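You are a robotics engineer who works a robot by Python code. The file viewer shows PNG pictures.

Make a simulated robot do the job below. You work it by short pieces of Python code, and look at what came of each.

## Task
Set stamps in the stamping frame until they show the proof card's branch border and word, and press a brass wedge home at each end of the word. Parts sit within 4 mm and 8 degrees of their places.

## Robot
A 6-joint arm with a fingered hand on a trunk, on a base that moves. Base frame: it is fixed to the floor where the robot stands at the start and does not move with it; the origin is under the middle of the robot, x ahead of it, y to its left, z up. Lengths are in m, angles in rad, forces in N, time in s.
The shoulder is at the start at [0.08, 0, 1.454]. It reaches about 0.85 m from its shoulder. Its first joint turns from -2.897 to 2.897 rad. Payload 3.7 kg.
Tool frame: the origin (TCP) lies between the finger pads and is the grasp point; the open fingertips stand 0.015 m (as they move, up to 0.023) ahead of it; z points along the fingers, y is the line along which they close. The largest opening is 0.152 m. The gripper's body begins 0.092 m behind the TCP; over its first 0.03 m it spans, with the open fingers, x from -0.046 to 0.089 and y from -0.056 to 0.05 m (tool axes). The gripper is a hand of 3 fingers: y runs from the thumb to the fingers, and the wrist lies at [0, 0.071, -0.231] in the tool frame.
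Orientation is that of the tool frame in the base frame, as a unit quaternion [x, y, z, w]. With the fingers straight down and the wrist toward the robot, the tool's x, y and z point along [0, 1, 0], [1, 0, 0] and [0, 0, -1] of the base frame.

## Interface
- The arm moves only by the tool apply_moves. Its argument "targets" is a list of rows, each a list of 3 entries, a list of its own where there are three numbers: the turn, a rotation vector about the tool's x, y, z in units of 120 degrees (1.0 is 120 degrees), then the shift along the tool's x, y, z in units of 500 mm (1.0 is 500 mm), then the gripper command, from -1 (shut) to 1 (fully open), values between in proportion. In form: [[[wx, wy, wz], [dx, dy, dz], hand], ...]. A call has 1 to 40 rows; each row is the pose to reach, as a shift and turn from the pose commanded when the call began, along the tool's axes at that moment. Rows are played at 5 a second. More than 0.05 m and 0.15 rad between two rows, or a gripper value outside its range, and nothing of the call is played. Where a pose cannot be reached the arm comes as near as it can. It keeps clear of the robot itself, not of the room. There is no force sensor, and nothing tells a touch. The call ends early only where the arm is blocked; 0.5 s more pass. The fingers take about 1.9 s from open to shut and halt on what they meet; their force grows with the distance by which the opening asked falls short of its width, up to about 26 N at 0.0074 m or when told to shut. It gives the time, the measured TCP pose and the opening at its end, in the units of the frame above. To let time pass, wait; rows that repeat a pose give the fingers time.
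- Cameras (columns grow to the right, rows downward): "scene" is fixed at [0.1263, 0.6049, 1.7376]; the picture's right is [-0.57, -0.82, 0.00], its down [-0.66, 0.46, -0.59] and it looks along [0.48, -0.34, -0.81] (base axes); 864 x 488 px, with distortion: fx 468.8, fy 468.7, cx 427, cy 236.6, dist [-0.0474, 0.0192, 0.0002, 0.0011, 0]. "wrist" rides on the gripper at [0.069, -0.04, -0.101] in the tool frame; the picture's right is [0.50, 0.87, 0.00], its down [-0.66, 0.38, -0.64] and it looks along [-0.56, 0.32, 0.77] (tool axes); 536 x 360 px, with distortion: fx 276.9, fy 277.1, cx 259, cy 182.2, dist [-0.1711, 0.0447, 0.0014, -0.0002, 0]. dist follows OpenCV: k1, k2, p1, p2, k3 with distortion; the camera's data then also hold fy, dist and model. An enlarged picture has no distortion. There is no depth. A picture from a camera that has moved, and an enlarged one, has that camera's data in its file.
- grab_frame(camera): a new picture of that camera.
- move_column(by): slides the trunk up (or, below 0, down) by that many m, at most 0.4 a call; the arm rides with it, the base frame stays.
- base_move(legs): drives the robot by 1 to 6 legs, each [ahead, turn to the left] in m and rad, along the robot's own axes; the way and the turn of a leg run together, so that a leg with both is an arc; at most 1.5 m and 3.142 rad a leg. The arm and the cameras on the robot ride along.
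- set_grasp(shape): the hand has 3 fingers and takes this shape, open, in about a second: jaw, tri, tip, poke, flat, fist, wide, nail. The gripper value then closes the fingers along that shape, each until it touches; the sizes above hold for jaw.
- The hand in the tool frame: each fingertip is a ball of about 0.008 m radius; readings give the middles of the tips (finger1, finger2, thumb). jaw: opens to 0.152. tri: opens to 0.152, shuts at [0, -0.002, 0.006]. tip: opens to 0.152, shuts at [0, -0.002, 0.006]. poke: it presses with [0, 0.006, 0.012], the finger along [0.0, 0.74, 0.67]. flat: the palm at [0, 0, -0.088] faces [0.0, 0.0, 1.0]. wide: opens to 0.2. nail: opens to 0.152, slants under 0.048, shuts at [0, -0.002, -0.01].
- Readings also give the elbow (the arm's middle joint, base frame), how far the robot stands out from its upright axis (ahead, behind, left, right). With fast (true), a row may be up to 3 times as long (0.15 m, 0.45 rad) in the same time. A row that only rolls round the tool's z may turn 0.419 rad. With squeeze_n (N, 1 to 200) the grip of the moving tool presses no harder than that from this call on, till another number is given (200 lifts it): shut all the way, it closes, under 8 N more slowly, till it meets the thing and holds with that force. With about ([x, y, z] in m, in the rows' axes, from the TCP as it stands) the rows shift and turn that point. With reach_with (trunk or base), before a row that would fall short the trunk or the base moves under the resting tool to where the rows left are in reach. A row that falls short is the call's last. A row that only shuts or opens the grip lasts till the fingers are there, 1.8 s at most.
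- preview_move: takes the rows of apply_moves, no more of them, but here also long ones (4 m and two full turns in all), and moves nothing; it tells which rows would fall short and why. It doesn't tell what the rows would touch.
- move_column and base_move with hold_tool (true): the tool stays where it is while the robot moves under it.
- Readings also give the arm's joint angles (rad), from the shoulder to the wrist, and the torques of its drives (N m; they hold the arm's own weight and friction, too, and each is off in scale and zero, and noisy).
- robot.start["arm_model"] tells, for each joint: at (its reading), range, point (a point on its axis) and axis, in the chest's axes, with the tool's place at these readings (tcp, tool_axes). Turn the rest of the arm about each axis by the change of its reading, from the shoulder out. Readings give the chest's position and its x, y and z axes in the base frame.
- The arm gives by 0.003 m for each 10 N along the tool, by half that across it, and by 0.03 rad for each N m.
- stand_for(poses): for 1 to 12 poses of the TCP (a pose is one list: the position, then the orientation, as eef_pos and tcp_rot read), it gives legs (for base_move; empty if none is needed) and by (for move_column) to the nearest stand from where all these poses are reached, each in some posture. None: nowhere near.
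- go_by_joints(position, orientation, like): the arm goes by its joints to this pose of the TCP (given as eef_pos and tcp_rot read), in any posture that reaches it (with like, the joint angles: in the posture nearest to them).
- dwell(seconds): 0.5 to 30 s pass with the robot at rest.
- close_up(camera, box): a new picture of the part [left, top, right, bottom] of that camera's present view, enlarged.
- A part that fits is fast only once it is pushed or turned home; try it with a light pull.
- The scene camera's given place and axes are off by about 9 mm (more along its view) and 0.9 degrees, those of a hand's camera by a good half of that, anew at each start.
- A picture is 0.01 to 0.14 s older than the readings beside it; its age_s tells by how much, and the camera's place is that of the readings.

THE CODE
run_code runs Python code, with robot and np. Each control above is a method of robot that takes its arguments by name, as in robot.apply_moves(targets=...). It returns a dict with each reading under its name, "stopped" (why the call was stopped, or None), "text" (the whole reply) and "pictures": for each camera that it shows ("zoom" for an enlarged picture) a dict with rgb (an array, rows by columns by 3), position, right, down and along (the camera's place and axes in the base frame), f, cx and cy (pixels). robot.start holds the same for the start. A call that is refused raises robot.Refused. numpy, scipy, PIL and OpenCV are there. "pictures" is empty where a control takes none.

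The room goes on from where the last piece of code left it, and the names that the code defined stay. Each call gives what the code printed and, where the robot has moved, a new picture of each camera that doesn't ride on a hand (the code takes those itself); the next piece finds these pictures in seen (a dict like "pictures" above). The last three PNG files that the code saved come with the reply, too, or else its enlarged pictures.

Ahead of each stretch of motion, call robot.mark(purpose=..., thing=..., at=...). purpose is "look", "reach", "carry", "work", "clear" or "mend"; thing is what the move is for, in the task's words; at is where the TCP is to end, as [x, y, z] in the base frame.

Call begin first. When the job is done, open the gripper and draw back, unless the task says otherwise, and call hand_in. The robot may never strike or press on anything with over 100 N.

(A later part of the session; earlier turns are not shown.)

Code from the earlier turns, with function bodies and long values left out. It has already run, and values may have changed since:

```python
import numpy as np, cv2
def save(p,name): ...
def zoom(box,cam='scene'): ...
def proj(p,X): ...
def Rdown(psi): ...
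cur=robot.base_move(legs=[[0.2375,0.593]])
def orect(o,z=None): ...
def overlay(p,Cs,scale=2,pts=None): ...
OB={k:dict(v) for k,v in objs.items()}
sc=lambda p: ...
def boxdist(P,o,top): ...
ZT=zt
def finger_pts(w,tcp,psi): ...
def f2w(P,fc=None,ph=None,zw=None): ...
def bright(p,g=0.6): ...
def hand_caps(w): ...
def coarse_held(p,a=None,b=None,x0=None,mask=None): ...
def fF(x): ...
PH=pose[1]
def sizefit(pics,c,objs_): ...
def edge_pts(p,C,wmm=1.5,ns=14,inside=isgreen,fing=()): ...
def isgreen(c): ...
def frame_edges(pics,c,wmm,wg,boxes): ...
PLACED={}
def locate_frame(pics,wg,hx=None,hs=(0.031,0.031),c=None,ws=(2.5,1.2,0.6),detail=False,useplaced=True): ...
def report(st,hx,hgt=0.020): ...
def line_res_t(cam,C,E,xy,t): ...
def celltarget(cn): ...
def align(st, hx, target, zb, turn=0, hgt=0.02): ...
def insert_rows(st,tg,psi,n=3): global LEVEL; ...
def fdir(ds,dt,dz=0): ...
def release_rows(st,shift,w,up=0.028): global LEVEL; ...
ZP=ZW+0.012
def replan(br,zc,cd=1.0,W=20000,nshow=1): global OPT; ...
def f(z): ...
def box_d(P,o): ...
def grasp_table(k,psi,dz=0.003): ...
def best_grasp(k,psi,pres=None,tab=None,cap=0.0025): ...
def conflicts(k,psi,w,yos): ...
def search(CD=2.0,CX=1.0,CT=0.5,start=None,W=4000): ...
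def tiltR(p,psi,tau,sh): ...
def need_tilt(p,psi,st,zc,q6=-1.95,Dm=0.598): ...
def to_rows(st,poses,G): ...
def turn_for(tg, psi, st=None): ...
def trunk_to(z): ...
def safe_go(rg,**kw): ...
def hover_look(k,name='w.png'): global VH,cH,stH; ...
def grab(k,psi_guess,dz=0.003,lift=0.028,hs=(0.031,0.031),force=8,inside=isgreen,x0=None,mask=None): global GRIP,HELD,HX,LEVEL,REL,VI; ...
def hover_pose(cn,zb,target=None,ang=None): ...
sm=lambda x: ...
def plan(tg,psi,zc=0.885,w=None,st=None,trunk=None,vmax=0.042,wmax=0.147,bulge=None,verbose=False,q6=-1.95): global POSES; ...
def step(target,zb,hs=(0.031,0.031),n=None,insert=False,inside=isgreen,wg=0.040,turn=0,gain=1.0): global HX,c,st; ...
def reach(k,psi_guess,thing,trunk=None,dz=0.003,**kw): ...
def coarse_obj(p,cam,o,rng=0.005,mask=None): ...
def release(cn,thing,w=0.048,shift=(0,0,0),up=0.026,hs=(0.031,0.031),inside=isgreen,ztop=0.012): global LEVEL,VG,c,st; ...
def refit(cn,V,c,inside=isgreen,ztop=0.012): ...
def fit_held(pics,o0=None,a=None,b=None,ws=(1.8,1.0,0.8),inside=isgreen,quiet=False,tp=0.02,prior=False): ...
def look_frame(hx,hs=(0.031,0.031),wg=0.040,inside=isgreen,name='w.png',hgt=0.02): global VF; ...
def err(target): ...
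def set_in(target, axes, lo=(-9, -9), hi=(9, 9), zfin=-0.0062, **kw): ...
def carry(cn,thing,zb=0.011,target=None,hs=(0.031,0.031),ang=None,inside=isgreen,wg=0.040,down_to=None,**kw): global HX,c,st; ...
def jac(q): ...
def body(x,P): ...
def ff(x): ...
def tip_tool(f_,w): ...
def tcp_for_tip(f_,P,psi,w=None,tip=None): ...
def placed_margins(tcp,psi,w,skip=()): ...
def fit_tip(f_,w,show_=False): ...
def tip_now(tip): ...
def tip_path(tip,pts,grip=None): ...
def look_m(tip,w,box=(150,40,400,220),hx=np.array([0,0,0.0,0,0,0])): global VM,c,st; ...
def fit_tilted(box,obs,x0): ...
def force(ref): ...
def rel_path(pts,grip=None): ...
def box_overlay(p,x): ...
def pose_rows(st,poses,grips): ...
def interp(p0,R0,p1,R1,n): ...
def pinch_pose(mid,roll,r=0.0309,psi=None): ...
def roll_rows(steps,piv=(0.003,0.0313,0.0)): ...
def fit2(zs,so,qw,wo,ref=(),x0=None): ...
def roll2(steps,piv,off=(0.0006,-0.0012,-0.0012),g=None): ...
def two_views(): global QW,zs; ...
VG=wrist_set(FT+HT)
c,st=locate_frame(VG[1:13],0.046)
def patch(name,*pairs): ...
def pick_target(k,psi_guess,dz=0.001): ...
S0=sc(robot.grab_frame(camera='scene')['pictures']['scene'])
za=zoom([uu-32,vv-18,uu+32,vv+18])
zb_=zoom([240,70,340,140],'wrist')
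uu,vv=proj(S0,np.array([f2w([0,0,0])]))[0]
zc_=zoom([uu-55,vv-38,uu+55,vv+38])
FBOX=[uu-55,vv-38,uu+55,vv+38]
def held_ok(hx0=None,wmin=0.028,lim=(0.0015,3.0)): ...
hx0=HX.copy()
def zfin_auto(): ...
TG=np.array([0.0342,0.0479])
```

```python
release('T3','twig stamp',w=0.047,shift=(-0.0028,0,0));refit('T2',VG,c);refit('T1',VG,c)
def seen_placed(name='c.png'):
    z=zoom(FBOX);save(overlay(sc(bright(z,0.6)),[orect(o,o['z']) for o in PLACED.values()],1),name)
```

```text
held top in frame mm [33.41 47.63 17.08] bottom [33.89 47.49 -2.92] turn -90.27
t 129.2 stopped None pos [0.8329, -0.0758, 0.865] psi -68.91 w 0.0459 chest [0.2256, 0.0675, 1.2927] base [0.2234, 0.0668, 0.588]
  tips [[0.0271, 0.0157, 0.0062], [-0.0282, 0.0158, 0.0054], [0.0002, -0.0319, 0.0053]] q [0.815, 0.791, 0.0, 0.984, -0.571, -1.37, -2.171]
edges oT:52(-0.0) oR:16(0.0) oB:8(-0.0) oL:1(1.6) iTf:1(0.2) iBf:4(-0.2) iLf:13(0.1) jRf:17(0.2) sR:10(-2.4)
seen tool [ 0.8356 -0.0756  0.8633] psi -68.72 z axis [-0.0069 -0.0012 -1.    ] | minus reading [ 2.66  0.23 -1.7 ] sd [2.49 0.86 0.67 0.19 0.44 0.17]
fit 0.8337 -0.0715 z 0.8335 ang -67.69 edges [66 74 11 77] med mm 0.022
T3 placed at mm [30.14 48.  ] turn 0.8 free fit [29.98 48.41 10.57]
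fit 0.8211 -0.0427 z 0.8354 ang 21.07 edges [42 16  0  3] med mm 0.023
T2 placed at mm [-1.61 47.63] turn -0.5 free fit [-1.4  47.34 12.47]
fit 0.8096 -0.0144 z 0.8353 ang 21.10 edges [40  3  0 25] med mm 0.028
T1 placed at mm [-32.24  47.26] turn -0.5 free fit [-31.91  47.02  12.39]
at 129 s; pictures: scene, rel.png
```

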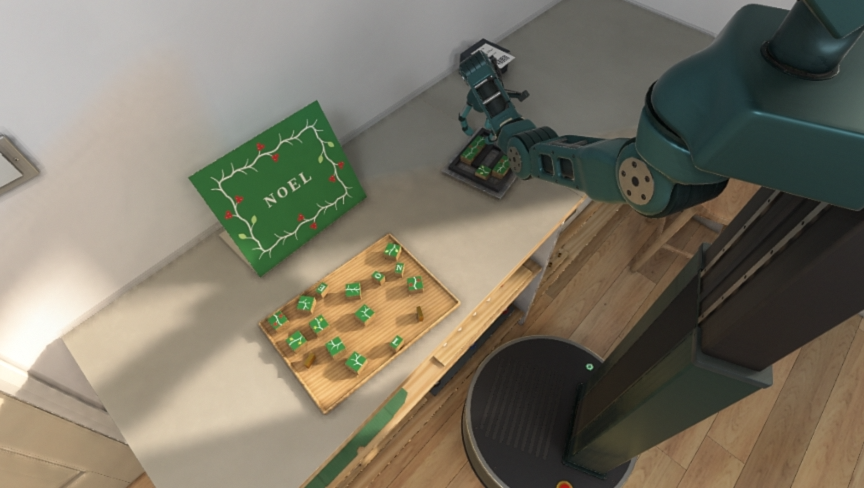

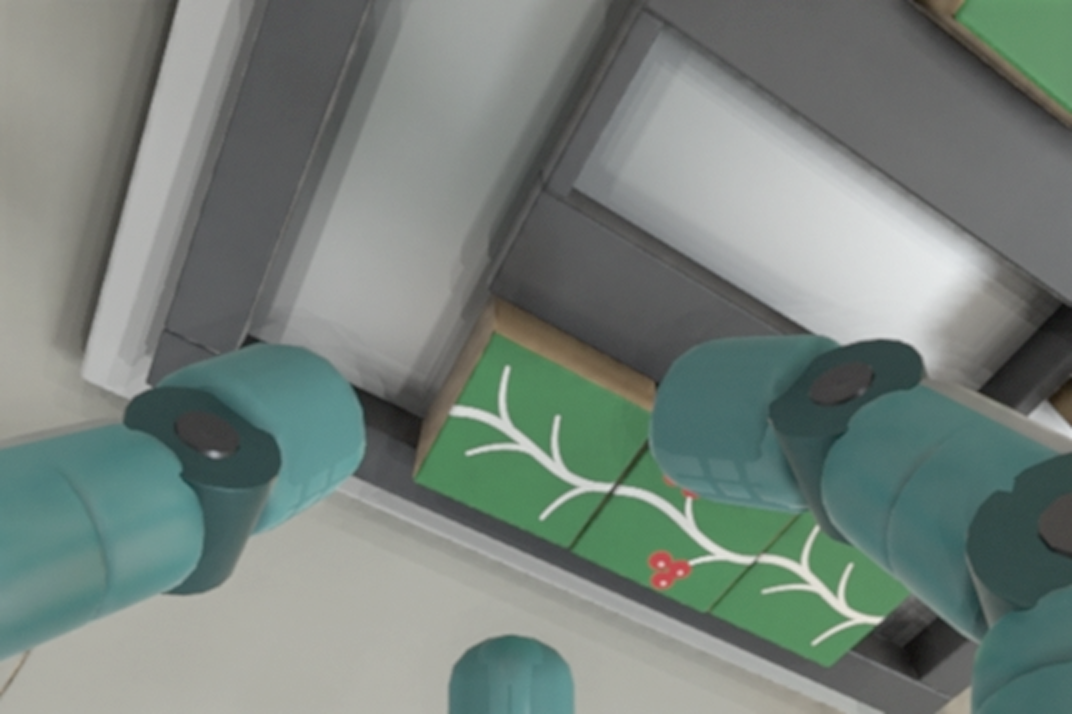

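```python
reach(12,-24,'berry stamp',dz=0.002);seen_placed()
```

```text
grasp 12 offsets [ 0.    -0.003  0.049  0.   ] margins {12: 2.5}
turn 44 bulge 0.00 max lean 0 (end need 0) step 0.042 0.066 rows 16 maxD 0.564 qmin [-0.28  0.16  1.   -0.72 -1.94 -2.4 ] qmax [ 0.82  0.79  2.11 -0.55 -1.38 -2.18] maxdq 0.22
t 132.6 stopped None pos [0.5651, 0.3278, 0.8562] psi -25.00 w 0.0477 chest [0.2256, 0.0675, 1.2927] base [0.2234, 0.0668, 0.588]
  tips [[0.0278, 0.0164, 0.0051], [-0.0282, 0.0158, 0.0054], [0.0, -0.0318, 0.0057]] q [-0.281, 0.168, 0.0, 2.028, -0.712, -1.887, -2.176]
seen tool [0.5654 0.3281 0.857 ] psi -25.02 z axis [ 0.0016 -0.0024 -1.    ] | minus reading [0.2936 0.2993 0.8268] | stamps {12: 108, 5: 94, 6: 57, 11: 58, 19: 111, 1: 22, 7: 6, 2: 7, 3: 4, 4: 16, 8: 48, 9: 51, 13: 20, 18: 53} med 0.11
fit 0.5675 0.3268 z 0.8319 ang 65.15 edges [32 30 24 22] med mm 0.019
  moved by mm -0.01 0.04 deg 0.1
at 133 s; pictures: scene, w.png, c.png
```

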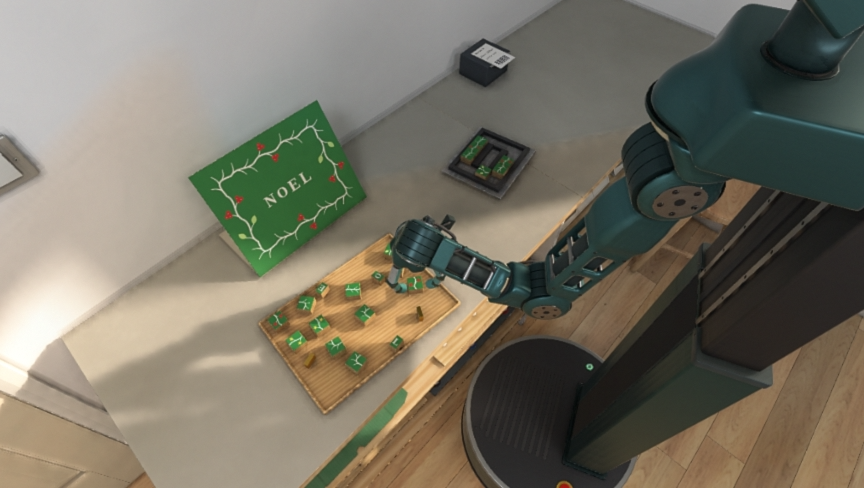

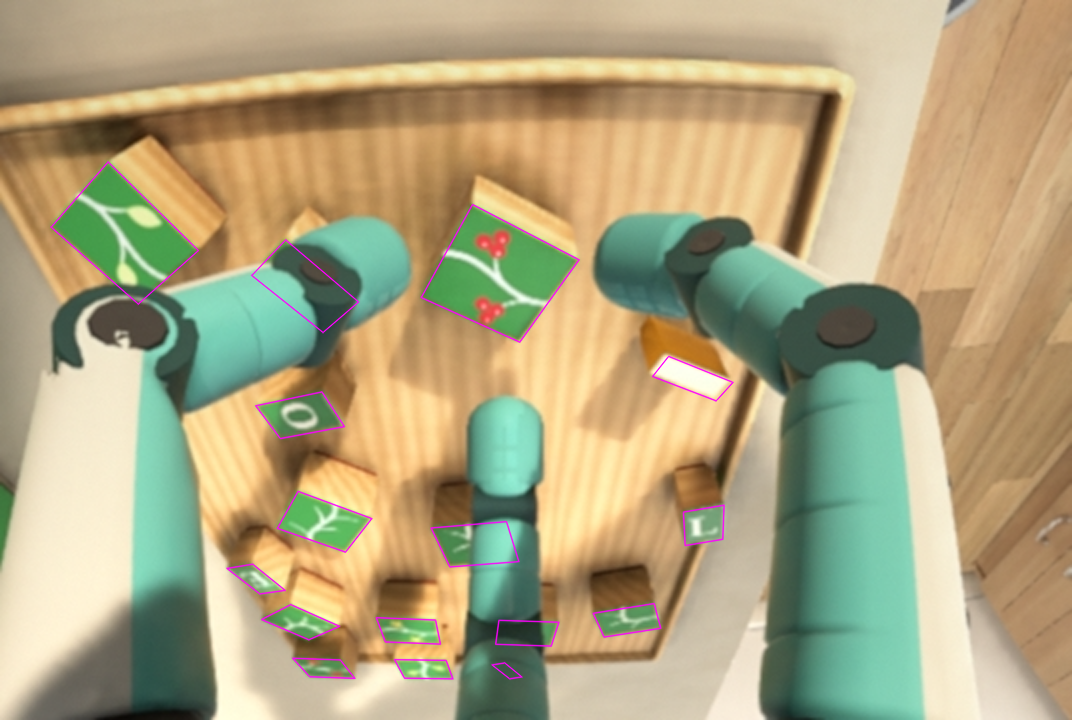

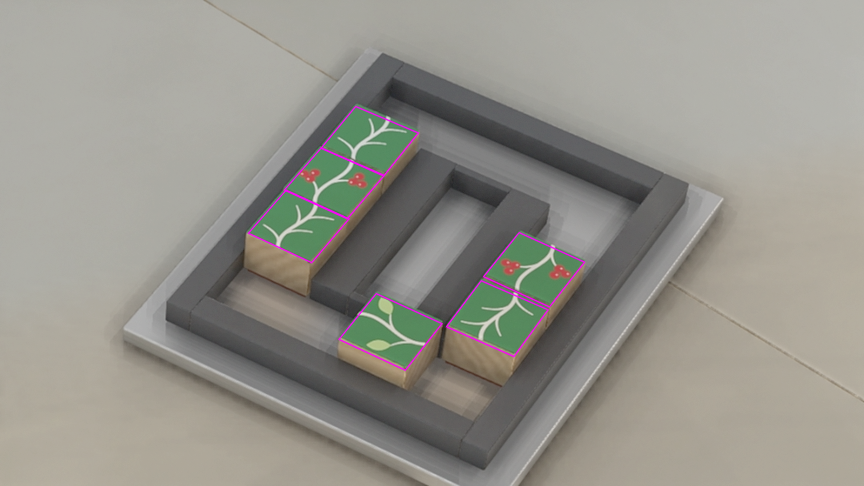

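```python
grab(12,-24,dz=0.002,force=8);held_ok();hx0=HX.copy()
TG=np.array([-0.064,0.0178])
carry('L2','berry stamp',zb=0.016,target=TG);held_ok(hx0)
```

```text
grasp 12 offsets [ 0.    -0.003  0.049  0.   ] margins {12: 2.5}
down mm [ -0.66  -0.06 -23.11] deg 0.16
t 135.6 stopped None pos [0.5644, 0.3292, 0.8612] psi -25.00 w 0.0324 chest [0.2256, 0.0677, 1.2927] base [0.2234, 0.0668, 0.588]
  tips [[0.0216, 0.0114, 0.0065], [-0.0223, 0.0122, 0.0062], [0.0, -0.0221, 0.006]] q [-0.283, 0.175, 0.0, 2.039, -0.716, -1.899, -2.185]
held mm [ 0.78 -0.82 -0.37] tilt/yaw deg [1.28 0.06 0.34] edges [39 81 38 32] med mm 0.008
design heading minus hand heading -0.3
turn -313 bulge 0.00 max lean 59 (end need 0) step 0.016 0.147 rows 43 maxD 0.476 qmin [-0.29 -0.16  1.59 -0.73 -1.94 -2.17] qmax [ 0.9   0.47  2.44  0.72 -1.48  2.54] maxdq 0.14
Traceback (most recent call last):
  File "code111", line 4, in <module>
    carry('L2','berry stamp',zb=0.016,target=TG);held_ok(hx0)
    ~~~~~^^^^^^^^^^^^^^^^^^^^^^^^^^^^^^^^^^^^^^^
  File "code75", line 6, in carry
    safe_go(plan(tg+[0,0,dz],ps,zc=0.89,**kw))
    ~~~~~~~^^^^^^^^^^^^^^^^^^^^^^^^^^^^^^^^^^^
  File "code59", line 5, in safe_go
    t=robot.preview_move(targets=rg[0])['text']
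      ~~~~~~~~~~~~~~~~~~^^^^^^^^^^^^^^^
Refused: the rows must be a list of 1 to 40 entries
at 136 s; pictures: scene, w.png
```

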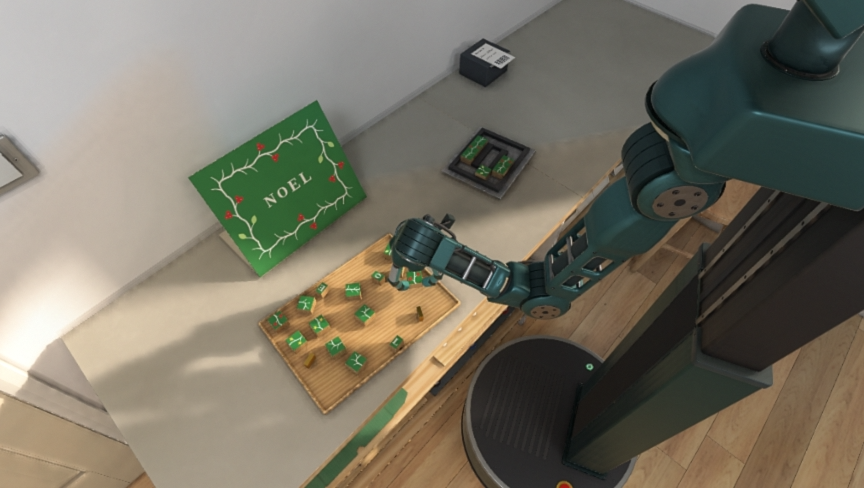

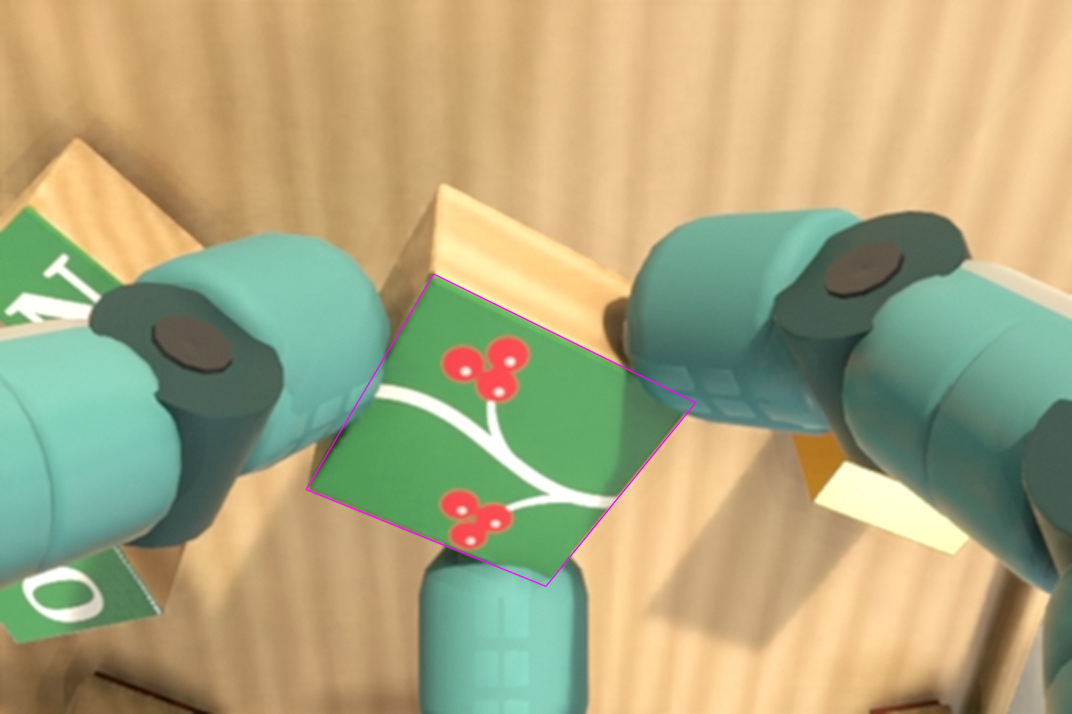

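```python
patch('plan',("dr<=0.149","dr<=wmax*1.014"))
HANDPTS=np.array([[0.069,-0.04,-0.101],[0.089,-0.056,-0.092],[0.089,0.05,-0.092],[-0.046,-0.056,-0.092],[-0.046,0.05,-0.092],[0.06,0.035,-0.04],[-0.06,0.035,-0.04],[0,-0.065,-0.04],[0.03,0.02,0.012],[-0.03,0.02,0.012],[0,-0.035,0.012]]+[[a*0.0155,b*0.0155,0.0235] for a in (-1,1) for b in (-1,1)])
def lows():
    print('lowest point over tops mm',[int(((p+HANDPTS@R.T)[:,2].min()-ZP)*1e3) for p,a,R in POSES]);print('left to go mm',[int(np.linalg.norm(p[:2]-POSES[-1][0][:2])*1e3) for p,a,R in POSES])
tg,ps=hover_pose('L2',0.019,TG)
rg=plan(tg,ps,zc=0.89,wmax=0.19);lows();print(robot.preview_move(targets=rg[0])['text'][:300])
print([int(np.degrees(np.arccos(-R[2,2]))) for p,a,R in POSES])
```

```text
turn -313 bulge 0.00 max lean 59 (end need 0) step 0.016 0.191 rows 34 maxD 0.475 qmin [-0.29 -0.16  1.59 -0.72 -1.93 -2.17] qmax [ 0.9   0.46  2.44  0.71 -1.49  2.54] maxdq 0.17
lowest point over tops mm [7, 21, 33, 37, 38, 39, 39, 40, 41, 42, 43, 43, 42, 40, 40, 40, 41, 42, 44, 43, 41, 40, 39, 39, 38, 37, 35, 34, 32, 32, 25, 14, 6, 4]
left to go mm [382, 381, 374, 363, 351, 338, 325, 312, 298, 285, 271, 256, 242, 227, 212, 197, 182, 167, 152, 138, 125, 112, 99, 86, 74, 62, 50, 38, 25, 13, 1, 0, 0, 0]
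every row is in reach
fingertips at the last pose, as now bent (base frame): [[0.767, -0.019, 0.857], [0.751, 0.021, 0.857], [0.791, 0.013, 0.858]]
[3, 10, 19, 25, 30, 34, 39, 43, 46, 49, 52, 55, 57, 58, 59, 59, 58, 56, 54, 52, 48, 44, 40, 35, 30, 25, 21, 16, 12, 8, 3, 1, 0, 0]
at 136 s; pictures: scene
```

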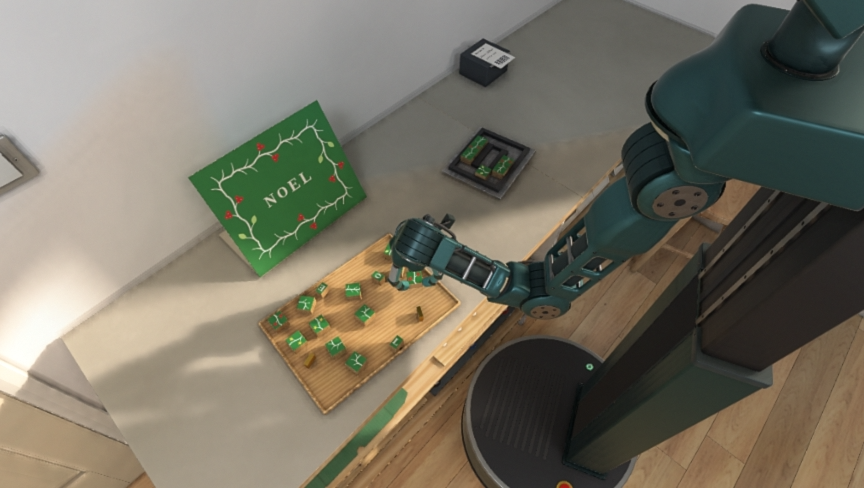

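```python
def auto_go(tg,ps,**kw):
    rg=plan(tg,ps,**kw)
    if len(rg[0])>30:
        rg=plan(tg,ps,wmax=0.19,**kw);lows();return safe_go(rg,fast=True)
    return safe_go(rg)
patch('carry',("safe_go(plan(tg+[0,0,dz],ps,zc=0.89,**kw))","auto_go(tg+[0,0,dz],ps,zc=0.89,**kw)"))
patch('reach',("safe_go(plan(g+[0,0,0.022],ps,zc=0.882,w=wo,**kw))","auto_go(g+[0,0,0.022],ps,zc=0.882,w=wo,**kw)"))
carry('L2','berry stamp',zb=0.018,target=TG);held_ok(hx0)
```

```text
turn -313 bulge 0.00 max lean 59 (end need 0) step 0.016 0.147 rows 43 maxD 0.476 qmin [-0.29 -0.16  1.59 -0.73 -1.94 -2.17] qmax [ 0.9   0.47  2.44  0.72 -1.49  2.55] maxdq 0.14
turn -313 bulge 0.00 max lean 59 (end need 0) step 0.016 0.191 rows 34 maxD 0.476 qmin [-0.29 -0.16  1.59 -0.72 -1.93 -2.17] qmax [ 0.9   0.46  2.44  0.71 -1.49  2.54] maxdq 0.17
lowest point over tops mm [7, 21, 34, 37, 38, 39, 39, 40, 41, 42, 43, 43, 41, 40, 40, 40, 41, 42, 44, 43, 41, 40, 39, 39, 38, 37, 35, 34, 32, 32, 24, 14, 5, 3]
left to go mm [382, 381, 374, 363, 350, 338, 325, 312, 298, 284, 270, 256, 241, 226, 211, 196, 181, 167, 152, 138, 124, 111, 98, 86, 74, 61, 49, 37, 25, 12, 1, 0, 0, 0]
t 142.8 stopped None pos [0.7706, 0.0056, 0.8616] psi 22.33 w 0.0336 chest [0.2256, 0.0676, 1.2927] base [0.2234, 0.0668, 0.588]
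  tips [[0.0216, 0.0114, 0.0065], [-0.0207, 0.0125, 0.0061], [0.0, -0.0221, 0.006]] q [0.895, 0.469, 0.0, 1.574, 0.428, -1.482, 2.527]
held mm [ 0.9  -0.31 -0.45] tilt/yaw deg [0.92 0.24 0.46] edges [52 77 17 30] med mm 0.011
edges oT:43(-0.1) oB:16(-0.2) oL:25(0.5) iBf:11(0.4) iLf:9(-1.7) jB:8(0.9) jL:22(-0.1) sT:2(1.3) sBf:30(-0.3)
seen tool [0.7703 0.0053 0.8592] psi 22.44 z axis [-0.0042 -0.0042 -1.    ] | minus reading [-0.3  -0.28 -2.4 ] sd [0.96 1.14 0.98 0.22 0.18 0.12]
held top in frame mm [-63.84  18.11  36.74] bottom [-63.72  18.32  16.74] turn 0.37
at 143 s; pictures: scene, w.png
```

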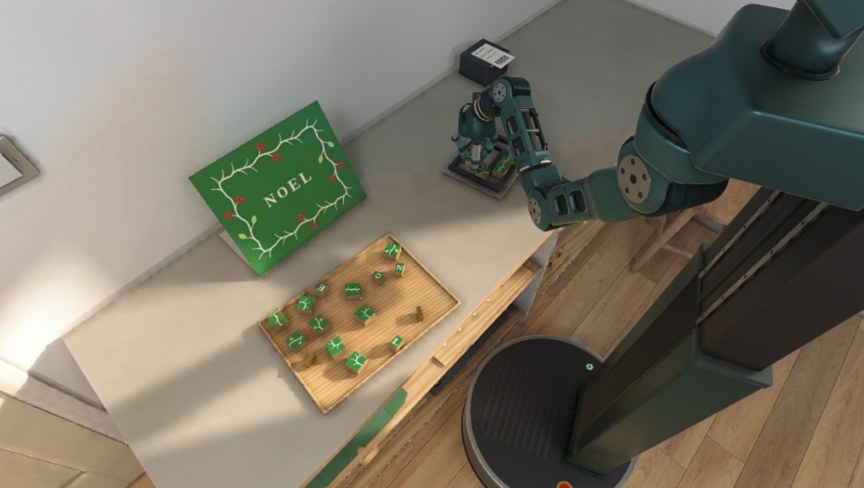

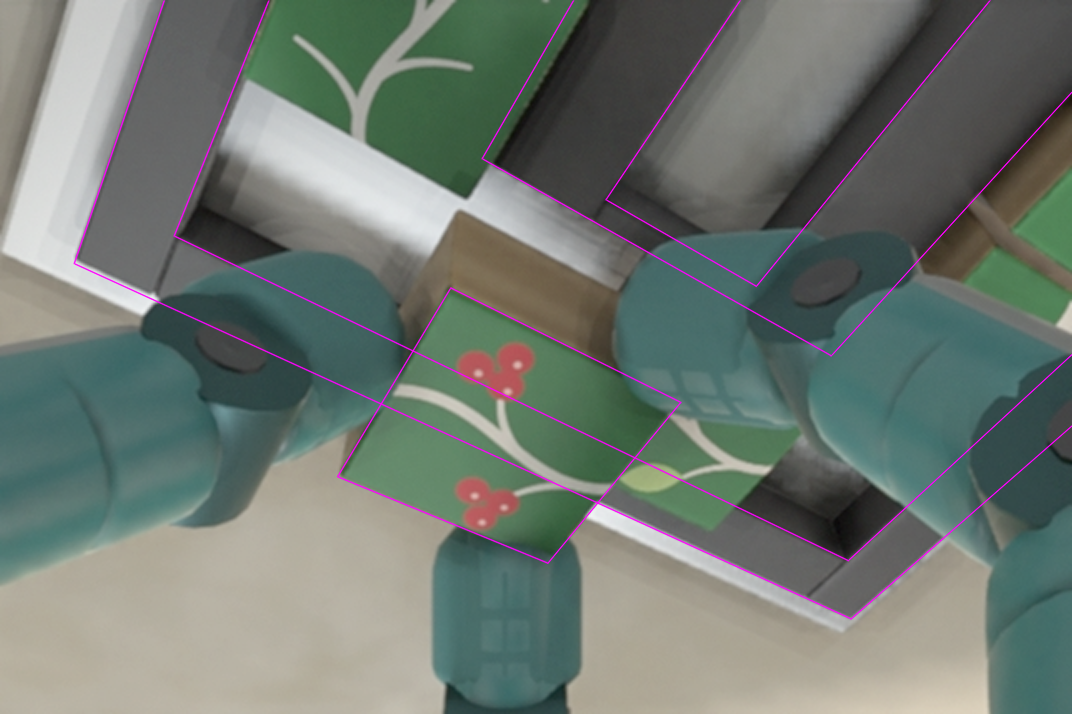

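```python
patch('set_in',("zfin=-0.0062,**kw","zfin=-0.0062,first=False,**kw"),("step(target,0.0018,**kw)","step(target,0.0025,insert=first,**kw)"))
TG=np.array([-0.0641,0.0174])
print(set_in(TG,(0,),lo=(-9,-1.2),hi=(9,3),zfin=zfin_auto(),first=True))
```

```text
held top in frame mm [-63.84  18.11  36.74] bottom [-63.72  18.32  16.74] turn 0.37
insert mm [ -0.94   0.01 -14.24] deg -0.37
t 144.1 stopped None pos [0.7706, 0.0065, 0.8474] psi 21.86 w 0.0336 chest [0.2257, 0.0676, 1.2927] base [0.2234, 0.0668, 0.588]
  tips [[0.0216, 0.0114, 0.0065], [-0.0207, 0.0125, 0.0061], [0.0, -0.0221, 0.006]] q [0.892, 0.452, 0.0, 1.548, 0.422, -1.438, 2.519]
held mm [ 0.94 -0.33 -0.54] tilt/yaw deg [0.97 0.31 0.46] edges [53 77  9 30] med mm 0.011
edges oT:41(-0.1) oB:10(-0.1) oL:30(0.4) iBf:9(0.4) iLf:10(-1.8) jB:7(0.5) jL:16(-0.1) sT:16(-0.4) sBf:28(-0.8)
seen tool [0.7696 0.0066 0.8456] psi 22.00 z axis [-0.0028 -0.0007 -1.    ] | minus reading [-1.01  0.08 -1.82] sd [1.13 1.05 0.86 0.15 0.16 0.14]
held top in frame mm [-65.23  17.93  23.2 ] bottom [-65.13  18.21   3.21] turn -0.07
force about [-0.  0.  0.]
>> error [-1.03  0.81] z 3.2 turn -0.1
held top in frame mm [-65.23  17.93  23.2 ] bottom [-65.13  18.21   3.21] turn -0.07
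fine move mm [-0.27 -1.07 -2.01] deg 0.07
t 144.8 stopped None pos [0.7683, 0.0043, 0.8456] psi 21.92 w 0.0336 chest [0.2257, 0.0675, 1.2927] base [0.2234, 0.0668, 0.588]
  tips [[0.0216, 0.0114, 0.0065], [-0.0207, 0.0125, 0.0061], [0.0, -0.0221, 0.006]] q [0.895, 0.45, 0.0, 1.545, 0.426, -1.433, 2.512]
held mm [ 1.53 -0.51 -1.46] tilt/yaw deg [0.93 1.07 0.43] edges [52 77  9 30] med mm 0.013
edges oT:41(0.0) oB:11(-0.0) oL:29(0.0) iBf:11(0.5) iLf:8(-2.6) jB:7(0.2) sT:18(-0.5) sBf:30(-0.8)
seen tool [0.7688 0.0052 0.8434] psi 22.07 z axis [ 0.0017 -0.0044 -1.    ] | minus reading [ 0.47  0.87 -2.19] sd [1.44 1.03 0.83 0.18 0.27 0.13]
held top in frame mm [-63.64  16.83  21.96] bottom [-63.18  17.15   1.97] turn 0.04
force about [ 0. -0. -1.]
>> error [ 0.92 -0.25] z 2.0 turn 0.0
held top in frame mm [-63.64  16.83  21.96] bottom [-63.18  17.15   1.97] turn 0.04
insert mm [-0.01  0.62 -6.32] deg -0.04
t 145.9 stopped None pos [0.77, 0.0045, 0.8405] psi 21.92 w 0.0336 chest [0.2257, 0.0676, 1.2927] base [0.2234, 0.0668, 0.588]
  tips [[0.0216, 0.0114, 0.0065], [-0.0207, 0.0125, 0.0061], [0.0, -0.0221, 0.006]] q [0.894, 0.445, 0.0, 1.525, 0.426, -1.41, 2.503]
held mm [ 1.9  -0.62 -2.19] tilt/yaw deg [0.6  1.09 0.27] edges [52 75  4 28] med mm 0.019
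edges oT:39(0.0) oB:9(-0.1) oL:23(0.0) iBf:9(0.5) iLf:5(-2.3) jB:7(0.2) sT:23(-0.5) sBf:29(-0.7)
seen tool [0.7693 0.0057 0.8366] psi 22.04 z axis [ 0.0022 -0.0042 -1.    ] | minus reading [-0.71  1.19 -3.94] sd [2.12 0.97 0.84 0.17 0.35 0.21]
held top in frame mm [-63.56  17.6   15.85] bottom [-63.09  17.82  -4.15] turn 0.17
force about [-1.  0.  1.]
>> in [1.01 0.42] z -4.1 turn 0.2
True
at 146 s; pictures: scene, w.png
```

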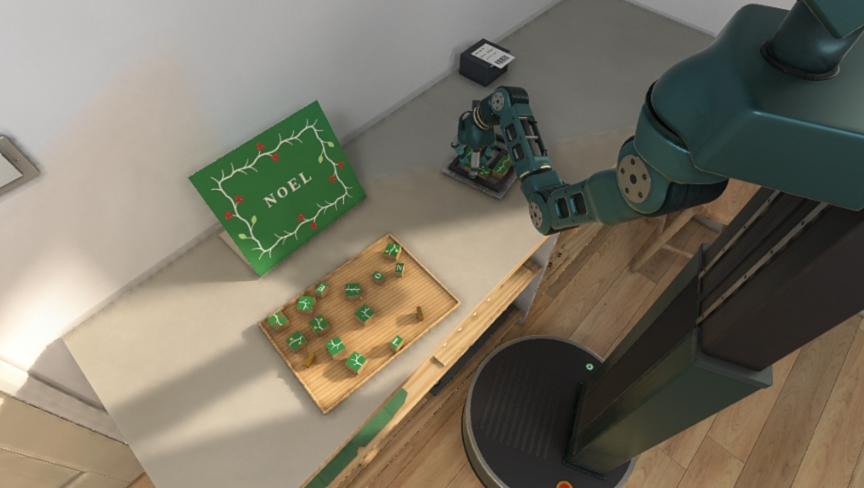

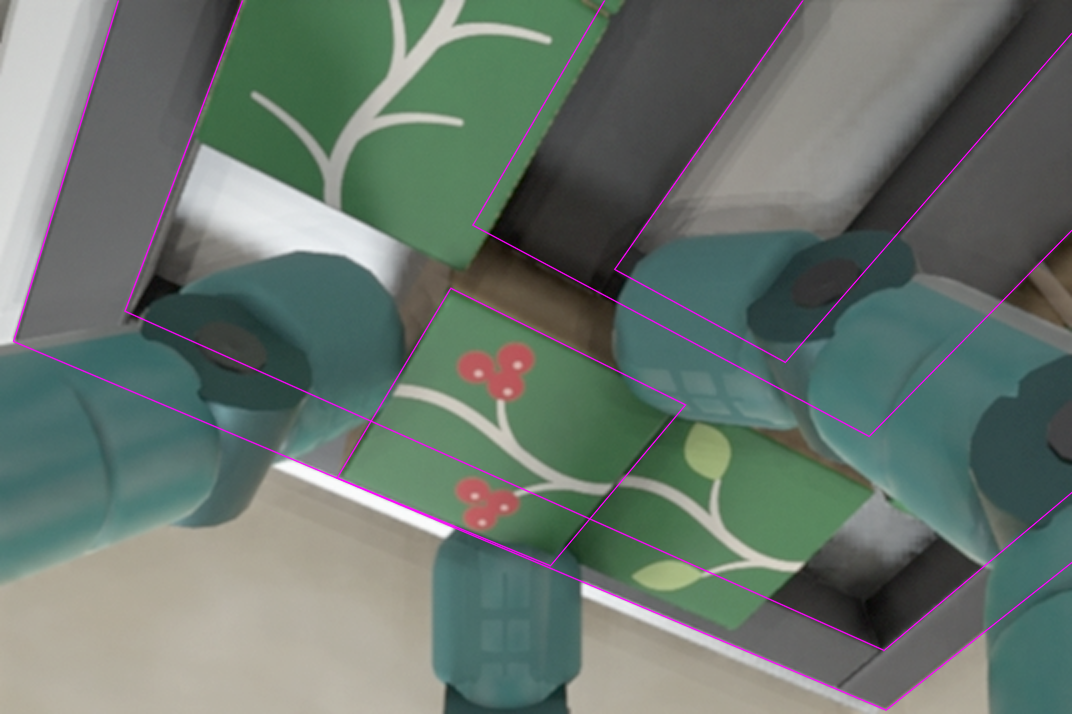

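```python
HX=hx0.copy()
release('L2','berry stamp',w=0.047,shift=(-0.0002,-0.0024,0));refit('L1',VG,c);refit('T1',VG,c)
```

```text
held top in frame mm [-64.68  17.8   14.02] bottom [-64.56  18.26  -5.98] turn 0.09
t 148.1 stopped None pos [0.7678, 0.0042, 0.8647] psi 21.92 w 0.0462 chest [0.2256, 0.0676, 1.2927] base [0.2234, 0.0668, 0.588]
  tips [[0.0281, 0.0155, 0.0059], [-0.0276, 0.017, 0.0058], [0.0002, -0.0308, 0.0061]] q [0.899, 0.464, 0.0, 1.595, 0.424, -1.492, 2.536]
edges oT:41(-0.1) oB:18(-0.1) oL:46(0.2) iTf:2(1.0) iBf:13(0.4) iLf:7(-2.0) jB:9(0.7) sT:6(-0.8) sBf:28(-0.8)
seen tool [0.7676 0.0045 0.8623] psi 22.07 z axis [ 0.0022 -0.0055 -1.    ] | minus reading [-0.24  0.28 -2.36] sd [1.38 1.54 0.97 0.31 0.27 0.15]
fit 0.7671 0.0039 z 0.8336 ang 22.20 edges [60 78  4 65] med mm 0.027
L2 placed at mm [-63.96  14.5 ] turn 0.6 free fit [-64.55  14.3   10.65]
fit 0.7396 -0.0087 z 0.8358 ang -67.81 edges [ 0 31 54  6] med mm 0.034
L1 placed at mm [-63.53 -16.48] turn 0.6 free fit [-62.98 -15.95  12.86]
fit 0.8099 -0.0137 z 0.8357 ang 22.50 edges [14  2 37 29] med mm 0.026
T1 placed at mm [-32.8  47.5] turn 0.9 free fit [-32.52  47.58  12.75]
at 148 s; pictures: scene, rel.png
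```

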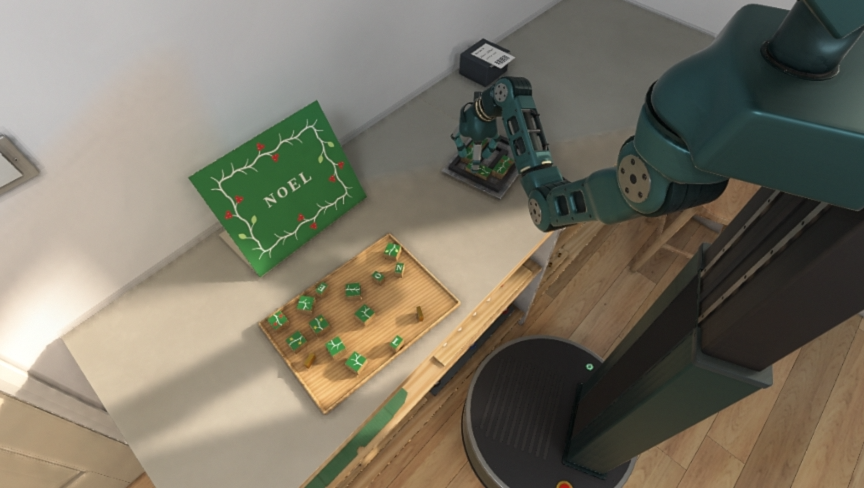

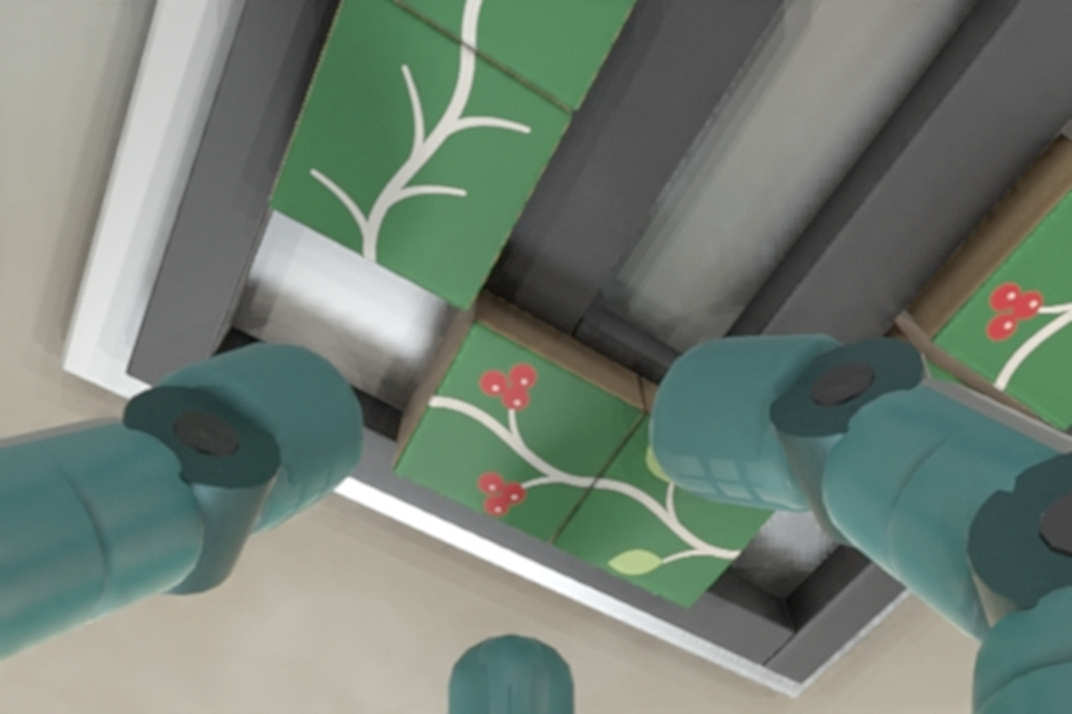

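```python
for n,s_,t_ in [('L2',-64.0,14.5),('L1',-64.0,-16.6),('T1',-32.6,47.8),('T2',-1.4,47.8),('T3',30.1,48)]:
    X=f2w([s_*1e-3,t_*1e-3,0.012]);PLACED[n].update(x=X[0],y=X[1],ang=PH,z=ZP)
def fingermap(k,ps,dz,w,xo=0,yo=-0.002):
    R=Rdown(np.radians(ps));T=np.array([OB[k]['x'],OB[k]['y'],ZT])-R@np.array([xo,yo,dz]);out={}
    for f_,Pp,rho in finger_pts(w,T,ps):
        for j,o in OB.items():
            d=boxdist(Pp,o,ZT)-rho
            if d<0.004: out[f'{f_}-{j}']=round(float(d*1e3),1)
    return out
for dz in (0.002,0.003):
  for w in (0.043,0.045):
    for xo,yo,da in [(0,-0.001,0),(-0.001,0,0),(-0.001,0.002,0),(-0.001,0.002,-3),(-0.001,0.002,3),(-0.002,0.001,0)]:
        print(dz,w,xo,yo,da,fingermap(5,62.3+da,dz,w,xo,yo))
```

```text
0.002 0.043 0 -0.001 0 {'f1-5': -0.7, 'f2-5': -0.7, 'f2-11': -1.3}
0.002 0.043 -0.001 0 0 {'f1-5': 0.3, 'f2-5': -1.7, 'f2-11': -0.2}
0.002 0.043 -0.001 0.002 0 {'f1-5': 0.3, 'f2-5': -1.7, 'f2-11': 0.6}
0.002 0.043 -0.001 0.002 -3 {'f1-5': -0.4, 'f2-5': -1.0, 'f2-11': 0.9}
0.002 0.043 -0.001 0.002 3 {'f1-5': 1.0, 'f2-5': -2.4, 'f2-11': 0.4}
0.002 0.043 -0.002 0.001 0 {'f1-5': 1.3, 'f2-5': -2.7, 'f2-11': 0.7}
0.002 0.045 0 -0.001 0 {'f1-5': 0.2, 'f2-5': 0.2, 'f2-11': -2.1}
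0.002 0.045 -0.001 0 0 {'f1-5': 1.2, 'f2-5': -0.8, 'f2-11': -1.0}
0.002 0.045 -0.001 0.002 0 {'f1-5': 1.2, 'f2-5': -0.8, 'f2-11': -0.1}
0.002 0.045 -0.001 0.002 -3 {'f1-5': 0.4, 'f2-5': -0.2, 'f2-11': 0.3}
0.002 0.045 -0.001 0.002 3 {'f1-5': 1.8, 'f2-5': -1.6, 'f2-11': -0.3}
0.002 0.045 -0.002 0.001 0 {'f1-5': 2.2, 'f2-5': -1.8, 'f2-11': 0.0}
0.003 0.043 0 -0.001 0 {'f1-5': -0.7, 'f2-5': -0.7, 'f2-11': -0.7}
0.003 0.043 -0.001 0 0 {'f1-5': 0.3, 'f2-5': -1.7, 'f2-11': 0.4}
0.003 0.043 -0.001 0.002 0 {'f1-5': 0.3, 'f2-5': -1.7, 'f2-11': 1.3}
0.003 0.043 -0.001 0.002 -3 {'f1-5': -0.4, 'f2-5': -1.0, 'f2-11': 1.7}
0.003 0.043 -0.001 0.002 3 {'f1-5': 1.0, 'f2-5': -2.4, 'f2-11': 1.2}
0.003 0.043 -0.002 0.001 0 {'f1-5': 1.3, 'f2-5': -2.7, 'f2-11': 1.4}
0.003 0.045 0 -0.001 0 {'f1-5': 0.2, 'f2-5': 0.2, 'f2-11': -1.5}
0.003 0.045 -0.001 0 0 {'f1-5': 1.2, 'f2-5': -0.8, 'f2-11': -0.4}
0.003 0.045 -0.001 0.002 0 {'f1-5': 1.2, 'f2-5': -0.8, 'f2-11': 0.6}
0.003 0.045 -0.001 0.002 -3 {'f1-5': 0.4, 'f2-5': -0.1, 'f2-11': 1.0}
0.003 0.045 -0.001 0.002 3 {'f1-5': 1.9, 'f2-5': -1.6, 'f2-11': 0.4}
0.003 0.045 -0.002 0.001 0 {'f1-5': 2.2, 'f2-5': -1.8, 'f2-11': 0.7}
at 148 s; pictures: none, as the robot has not moved
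```

```python
GOV={5:(-0.001,0.002,0.044,-1)}
def pick_target(k,psi_guess,dz=0.002):
    ps=OB[k]['ang']+90*round((psi_guess-OB[k]['ang'])/90)
    if k in GOV:
        xo,yo,w,da=GOV[k];R=Rdown(np.radians(ps+da));print('grasp',k,GOV[k],fingermap(k,ps+da,dz,w,xo,yo))
        return np.array([OB[k]['x'],OB[k]['y'],ZT])-R@np.array([xo,yo,dz]),ps+da,w
    m,gd,T,mm=best_grasp(k,ps,tab=grasp_table(k,ps,dz));print('grasp',k,'offsets',gd,'margins',mm)
    return np.array([T[0],T[1],ZT+dz]),ps+gd[3],gd[2]
def keep_depth(hx,hx0):
    # the held part's distance from the hand camera is taken from the first clear look
    r=hx0[:3]-np.array([0.069,-0.04,-0.101]);r/=np.linalg.norm(r);out=hx.copy();out[:3]-=r*((hx[:3]-hx0[:3])@r);return out
patch('look_frame',("hx=fit_held(VF[13:],hx,*hs,inside=inside,prior=True,ws=(1.5,0.8,0.6))","hx=keep_depth(fit_held(VF[13:],hx,*hs,inside=inside,prior=True,ws=(1.5,0.8,0.6)),hx)"))
reach(5,62,'twig stamp',dz=0.0025);seen_placed()
```

```text
grasp 5 (-0.001, 0.002, 0.044, -1) {'f1-5': 0.5, 'f2-5': -1.0, 'f2-11': 0.7}
turn 39 bulge 0.00 max lean 0 (end need 0) step 0.043 0.064 rows 15 maxD 0.473 qmin [-0.14  0.3   1.61  0.22 -1.62  2.54] qmax [ 0.9   0.46  1.94  0.43 -1.41  2.85] maxdq 0.11
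t 151.3 stopped None pos [0.6341, 0.4481, 0.8576] psi 60.93 w 0.0445 chest [0.2255, 0.0678, 1.2927] base [0.2234, 0.0668, 0.588]
  tips [[0.0273, 0.0165, 0.0067], [-0.0266, 0.0159, 0.0062], [0.0, -0.0304, 0.006]] q [-0.138, 0.408, 0.0, 1.663, 0.225, -1.407, 2.841]
seen tool [0.635  0.4481 0.8587] psi 61.03 z axis [-0.0012  0.0035 -1.    ] | minus reading [0.8514 0.0391 1.1013] | stamps {5: 110, 11: 46, 2: 8, 3: 31, 7: 11, 8: 6, 13: 52, 18: 65, 19: 22} med 0.14
fit 0.6324 0.4471 z 0.8319 ang 62.16 edges [26 22 26 36] med mm 0.027
  moved by mm 0.06 0.01 deg -0.1
at 151 s; pictures: scene, w.png, c.png
```

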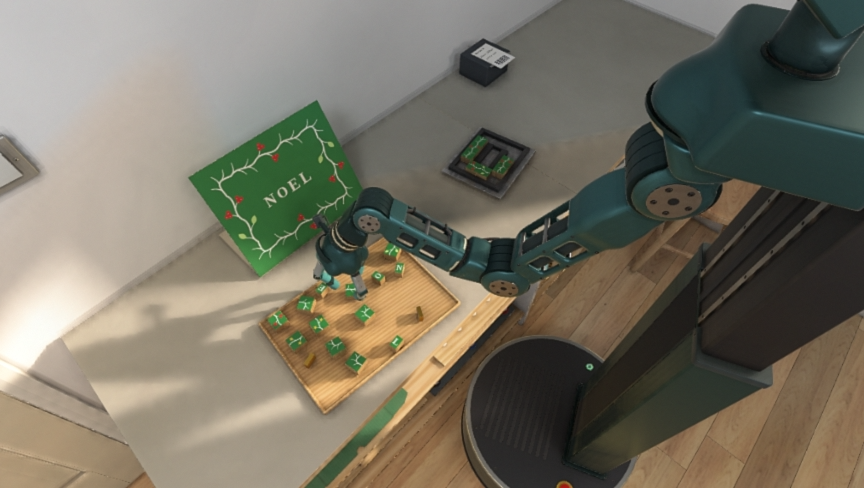

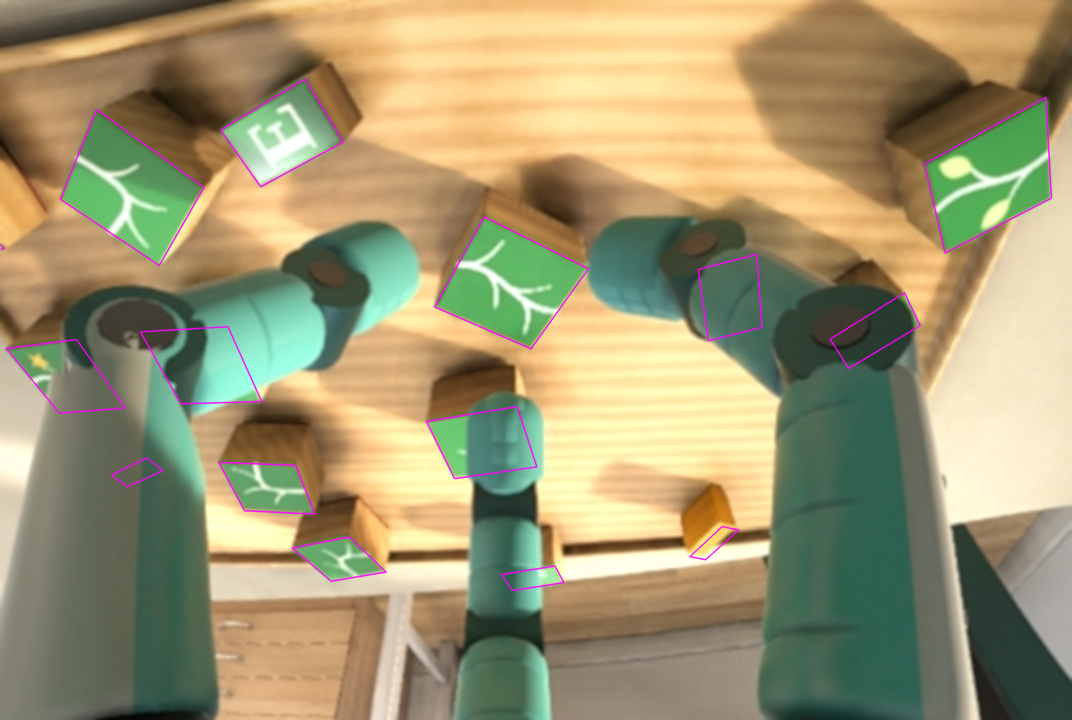

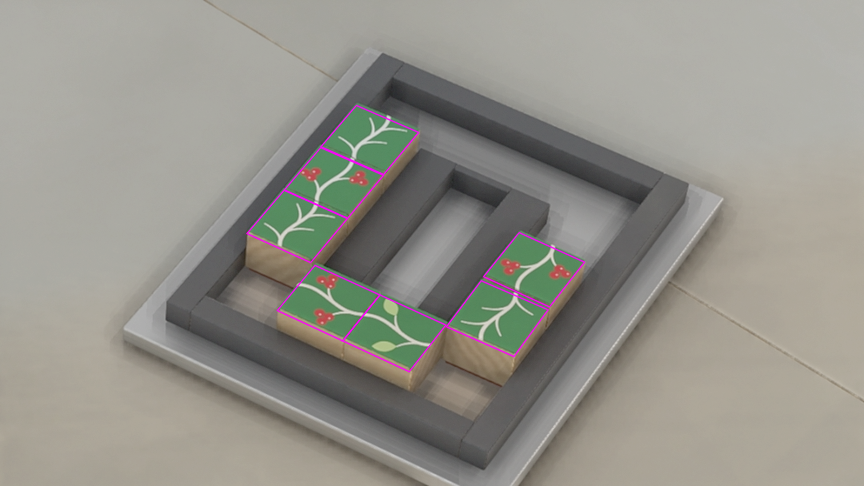

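```python
grab(5,62,dz=0.0025,force=8);held_ok();hx0=HX.copy()
TG=np.array([0.033,-0.0479])
carry('B3','twig stamp',zb=0.018,target=TG);held_ok(hx0)
```

```text
grasp 5 (-0.001, 0.002, 0.044, -1) {'f1-5': 0.5, 'f2-5': -1.0, 'f2-11': 0.8}
down mm [ -0.69   0.22 -24.28] deg 0.14
t 154.7 stopped None pos [0.6338, 0.4494, 0.8639] psi 61.51 w 0.0292 chest [0.2256, 0.0677, 1.2927] base [0.2234, 0.0668, 0.588]
  tips [[0.0219, 0.0129, 0.0061], [-0.0209, 0.0122, 0.006], [-0.0001, -0.0184, 0.0048]] q [-0.14, 0.414, 0.0, 1.676, 0.229, -1.426, 2.84]
held mm [0.72 2.83 1.9 ] tilt/yaw deg [ 2.06  0.23 -0.88] edges [39 71 37 25] med mm 0.015
design heading minus hand heading -179.1
turn 229 bulge 0.00 max lean 59 (end need 0) step 0.020 0.146 rows 37 maxD 0.498 qmin [-0.14 -0.05  1.47 -0.71 -1.93 -2.39] qmax [ 0.94  0.54  2.32  0.71 -1.44  2.84] maxdq 0.17
turn 229 bulge 0.00 max lean 59 (end need 0) step 0.025 0.188 rows 30 maxD 0.498 qmin [-0.14 -0.05  1.47 -0.7  -1.93 -2.39] qmax [ 0.94  0.54  2.32  0.7  -1.41  2.84] maxdq 0.23
lowest point over tops mm [9, 23, 32, 33, 34, 36, 39, 41, 41, 41, 42, 43, 43, 41, 40, 40, 41, 44, 43, 42, 41, 40, 40, 38, 35, 32, 24, 15, 7, 5]
left to go mm [572, 567, 548, 524, 501, 479, 456, 434, 412, 390, 367, 343, 319, 295, 270, 246, 221, 197, 173, 149, 127, 104, 82, 60, 37, 16, 2, 0, 0, 0]
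t 161.2 stopped None pos [0.7428, -0.114, 0.8635] psi -69.49 w 0.0286 chest [0.2257, 0.0675, 1.2927] base [0.2234, 0.0668, 0.588]
  tips [[0.0226, 0.0109, 0.006], [-0.0209, 0.0122, 0.006], [-0.0001, -0.0184, 0.0048]] q [0.939, 0.534, 0.0, 1.471, -0.51, -1.511, -2.382]
held mm [1.08 3.37 1.89] tilt/yaw deg [ 1.75  0.44 -0.77] edges [46 67 13 29] med mm 0.012
edges oT:27(-0.3) oR:25(-0.0) oL:7(0.3) iTf:20(0.7) iB:22(-0.0) iLf:4(-0.8) jRf:2(2.3) sTf:20(-0.1) sB:17(-0.1)
seen tool [ 0.7446 -0.1138  0.8633] psi -69.40 z axis [-0.0055 -0.001  -1.    ] | minus reading [ 1.77  0.17 -0.19] sd [2.35 0.97 0.69 0.22 0.51 0.26]
held top in frame mm [ 33.17 -51.06  38.5 ] bottom [ 33.75 -51.33  18.51] turn -90.22
at 161 s; pictures: scene, w.png
```

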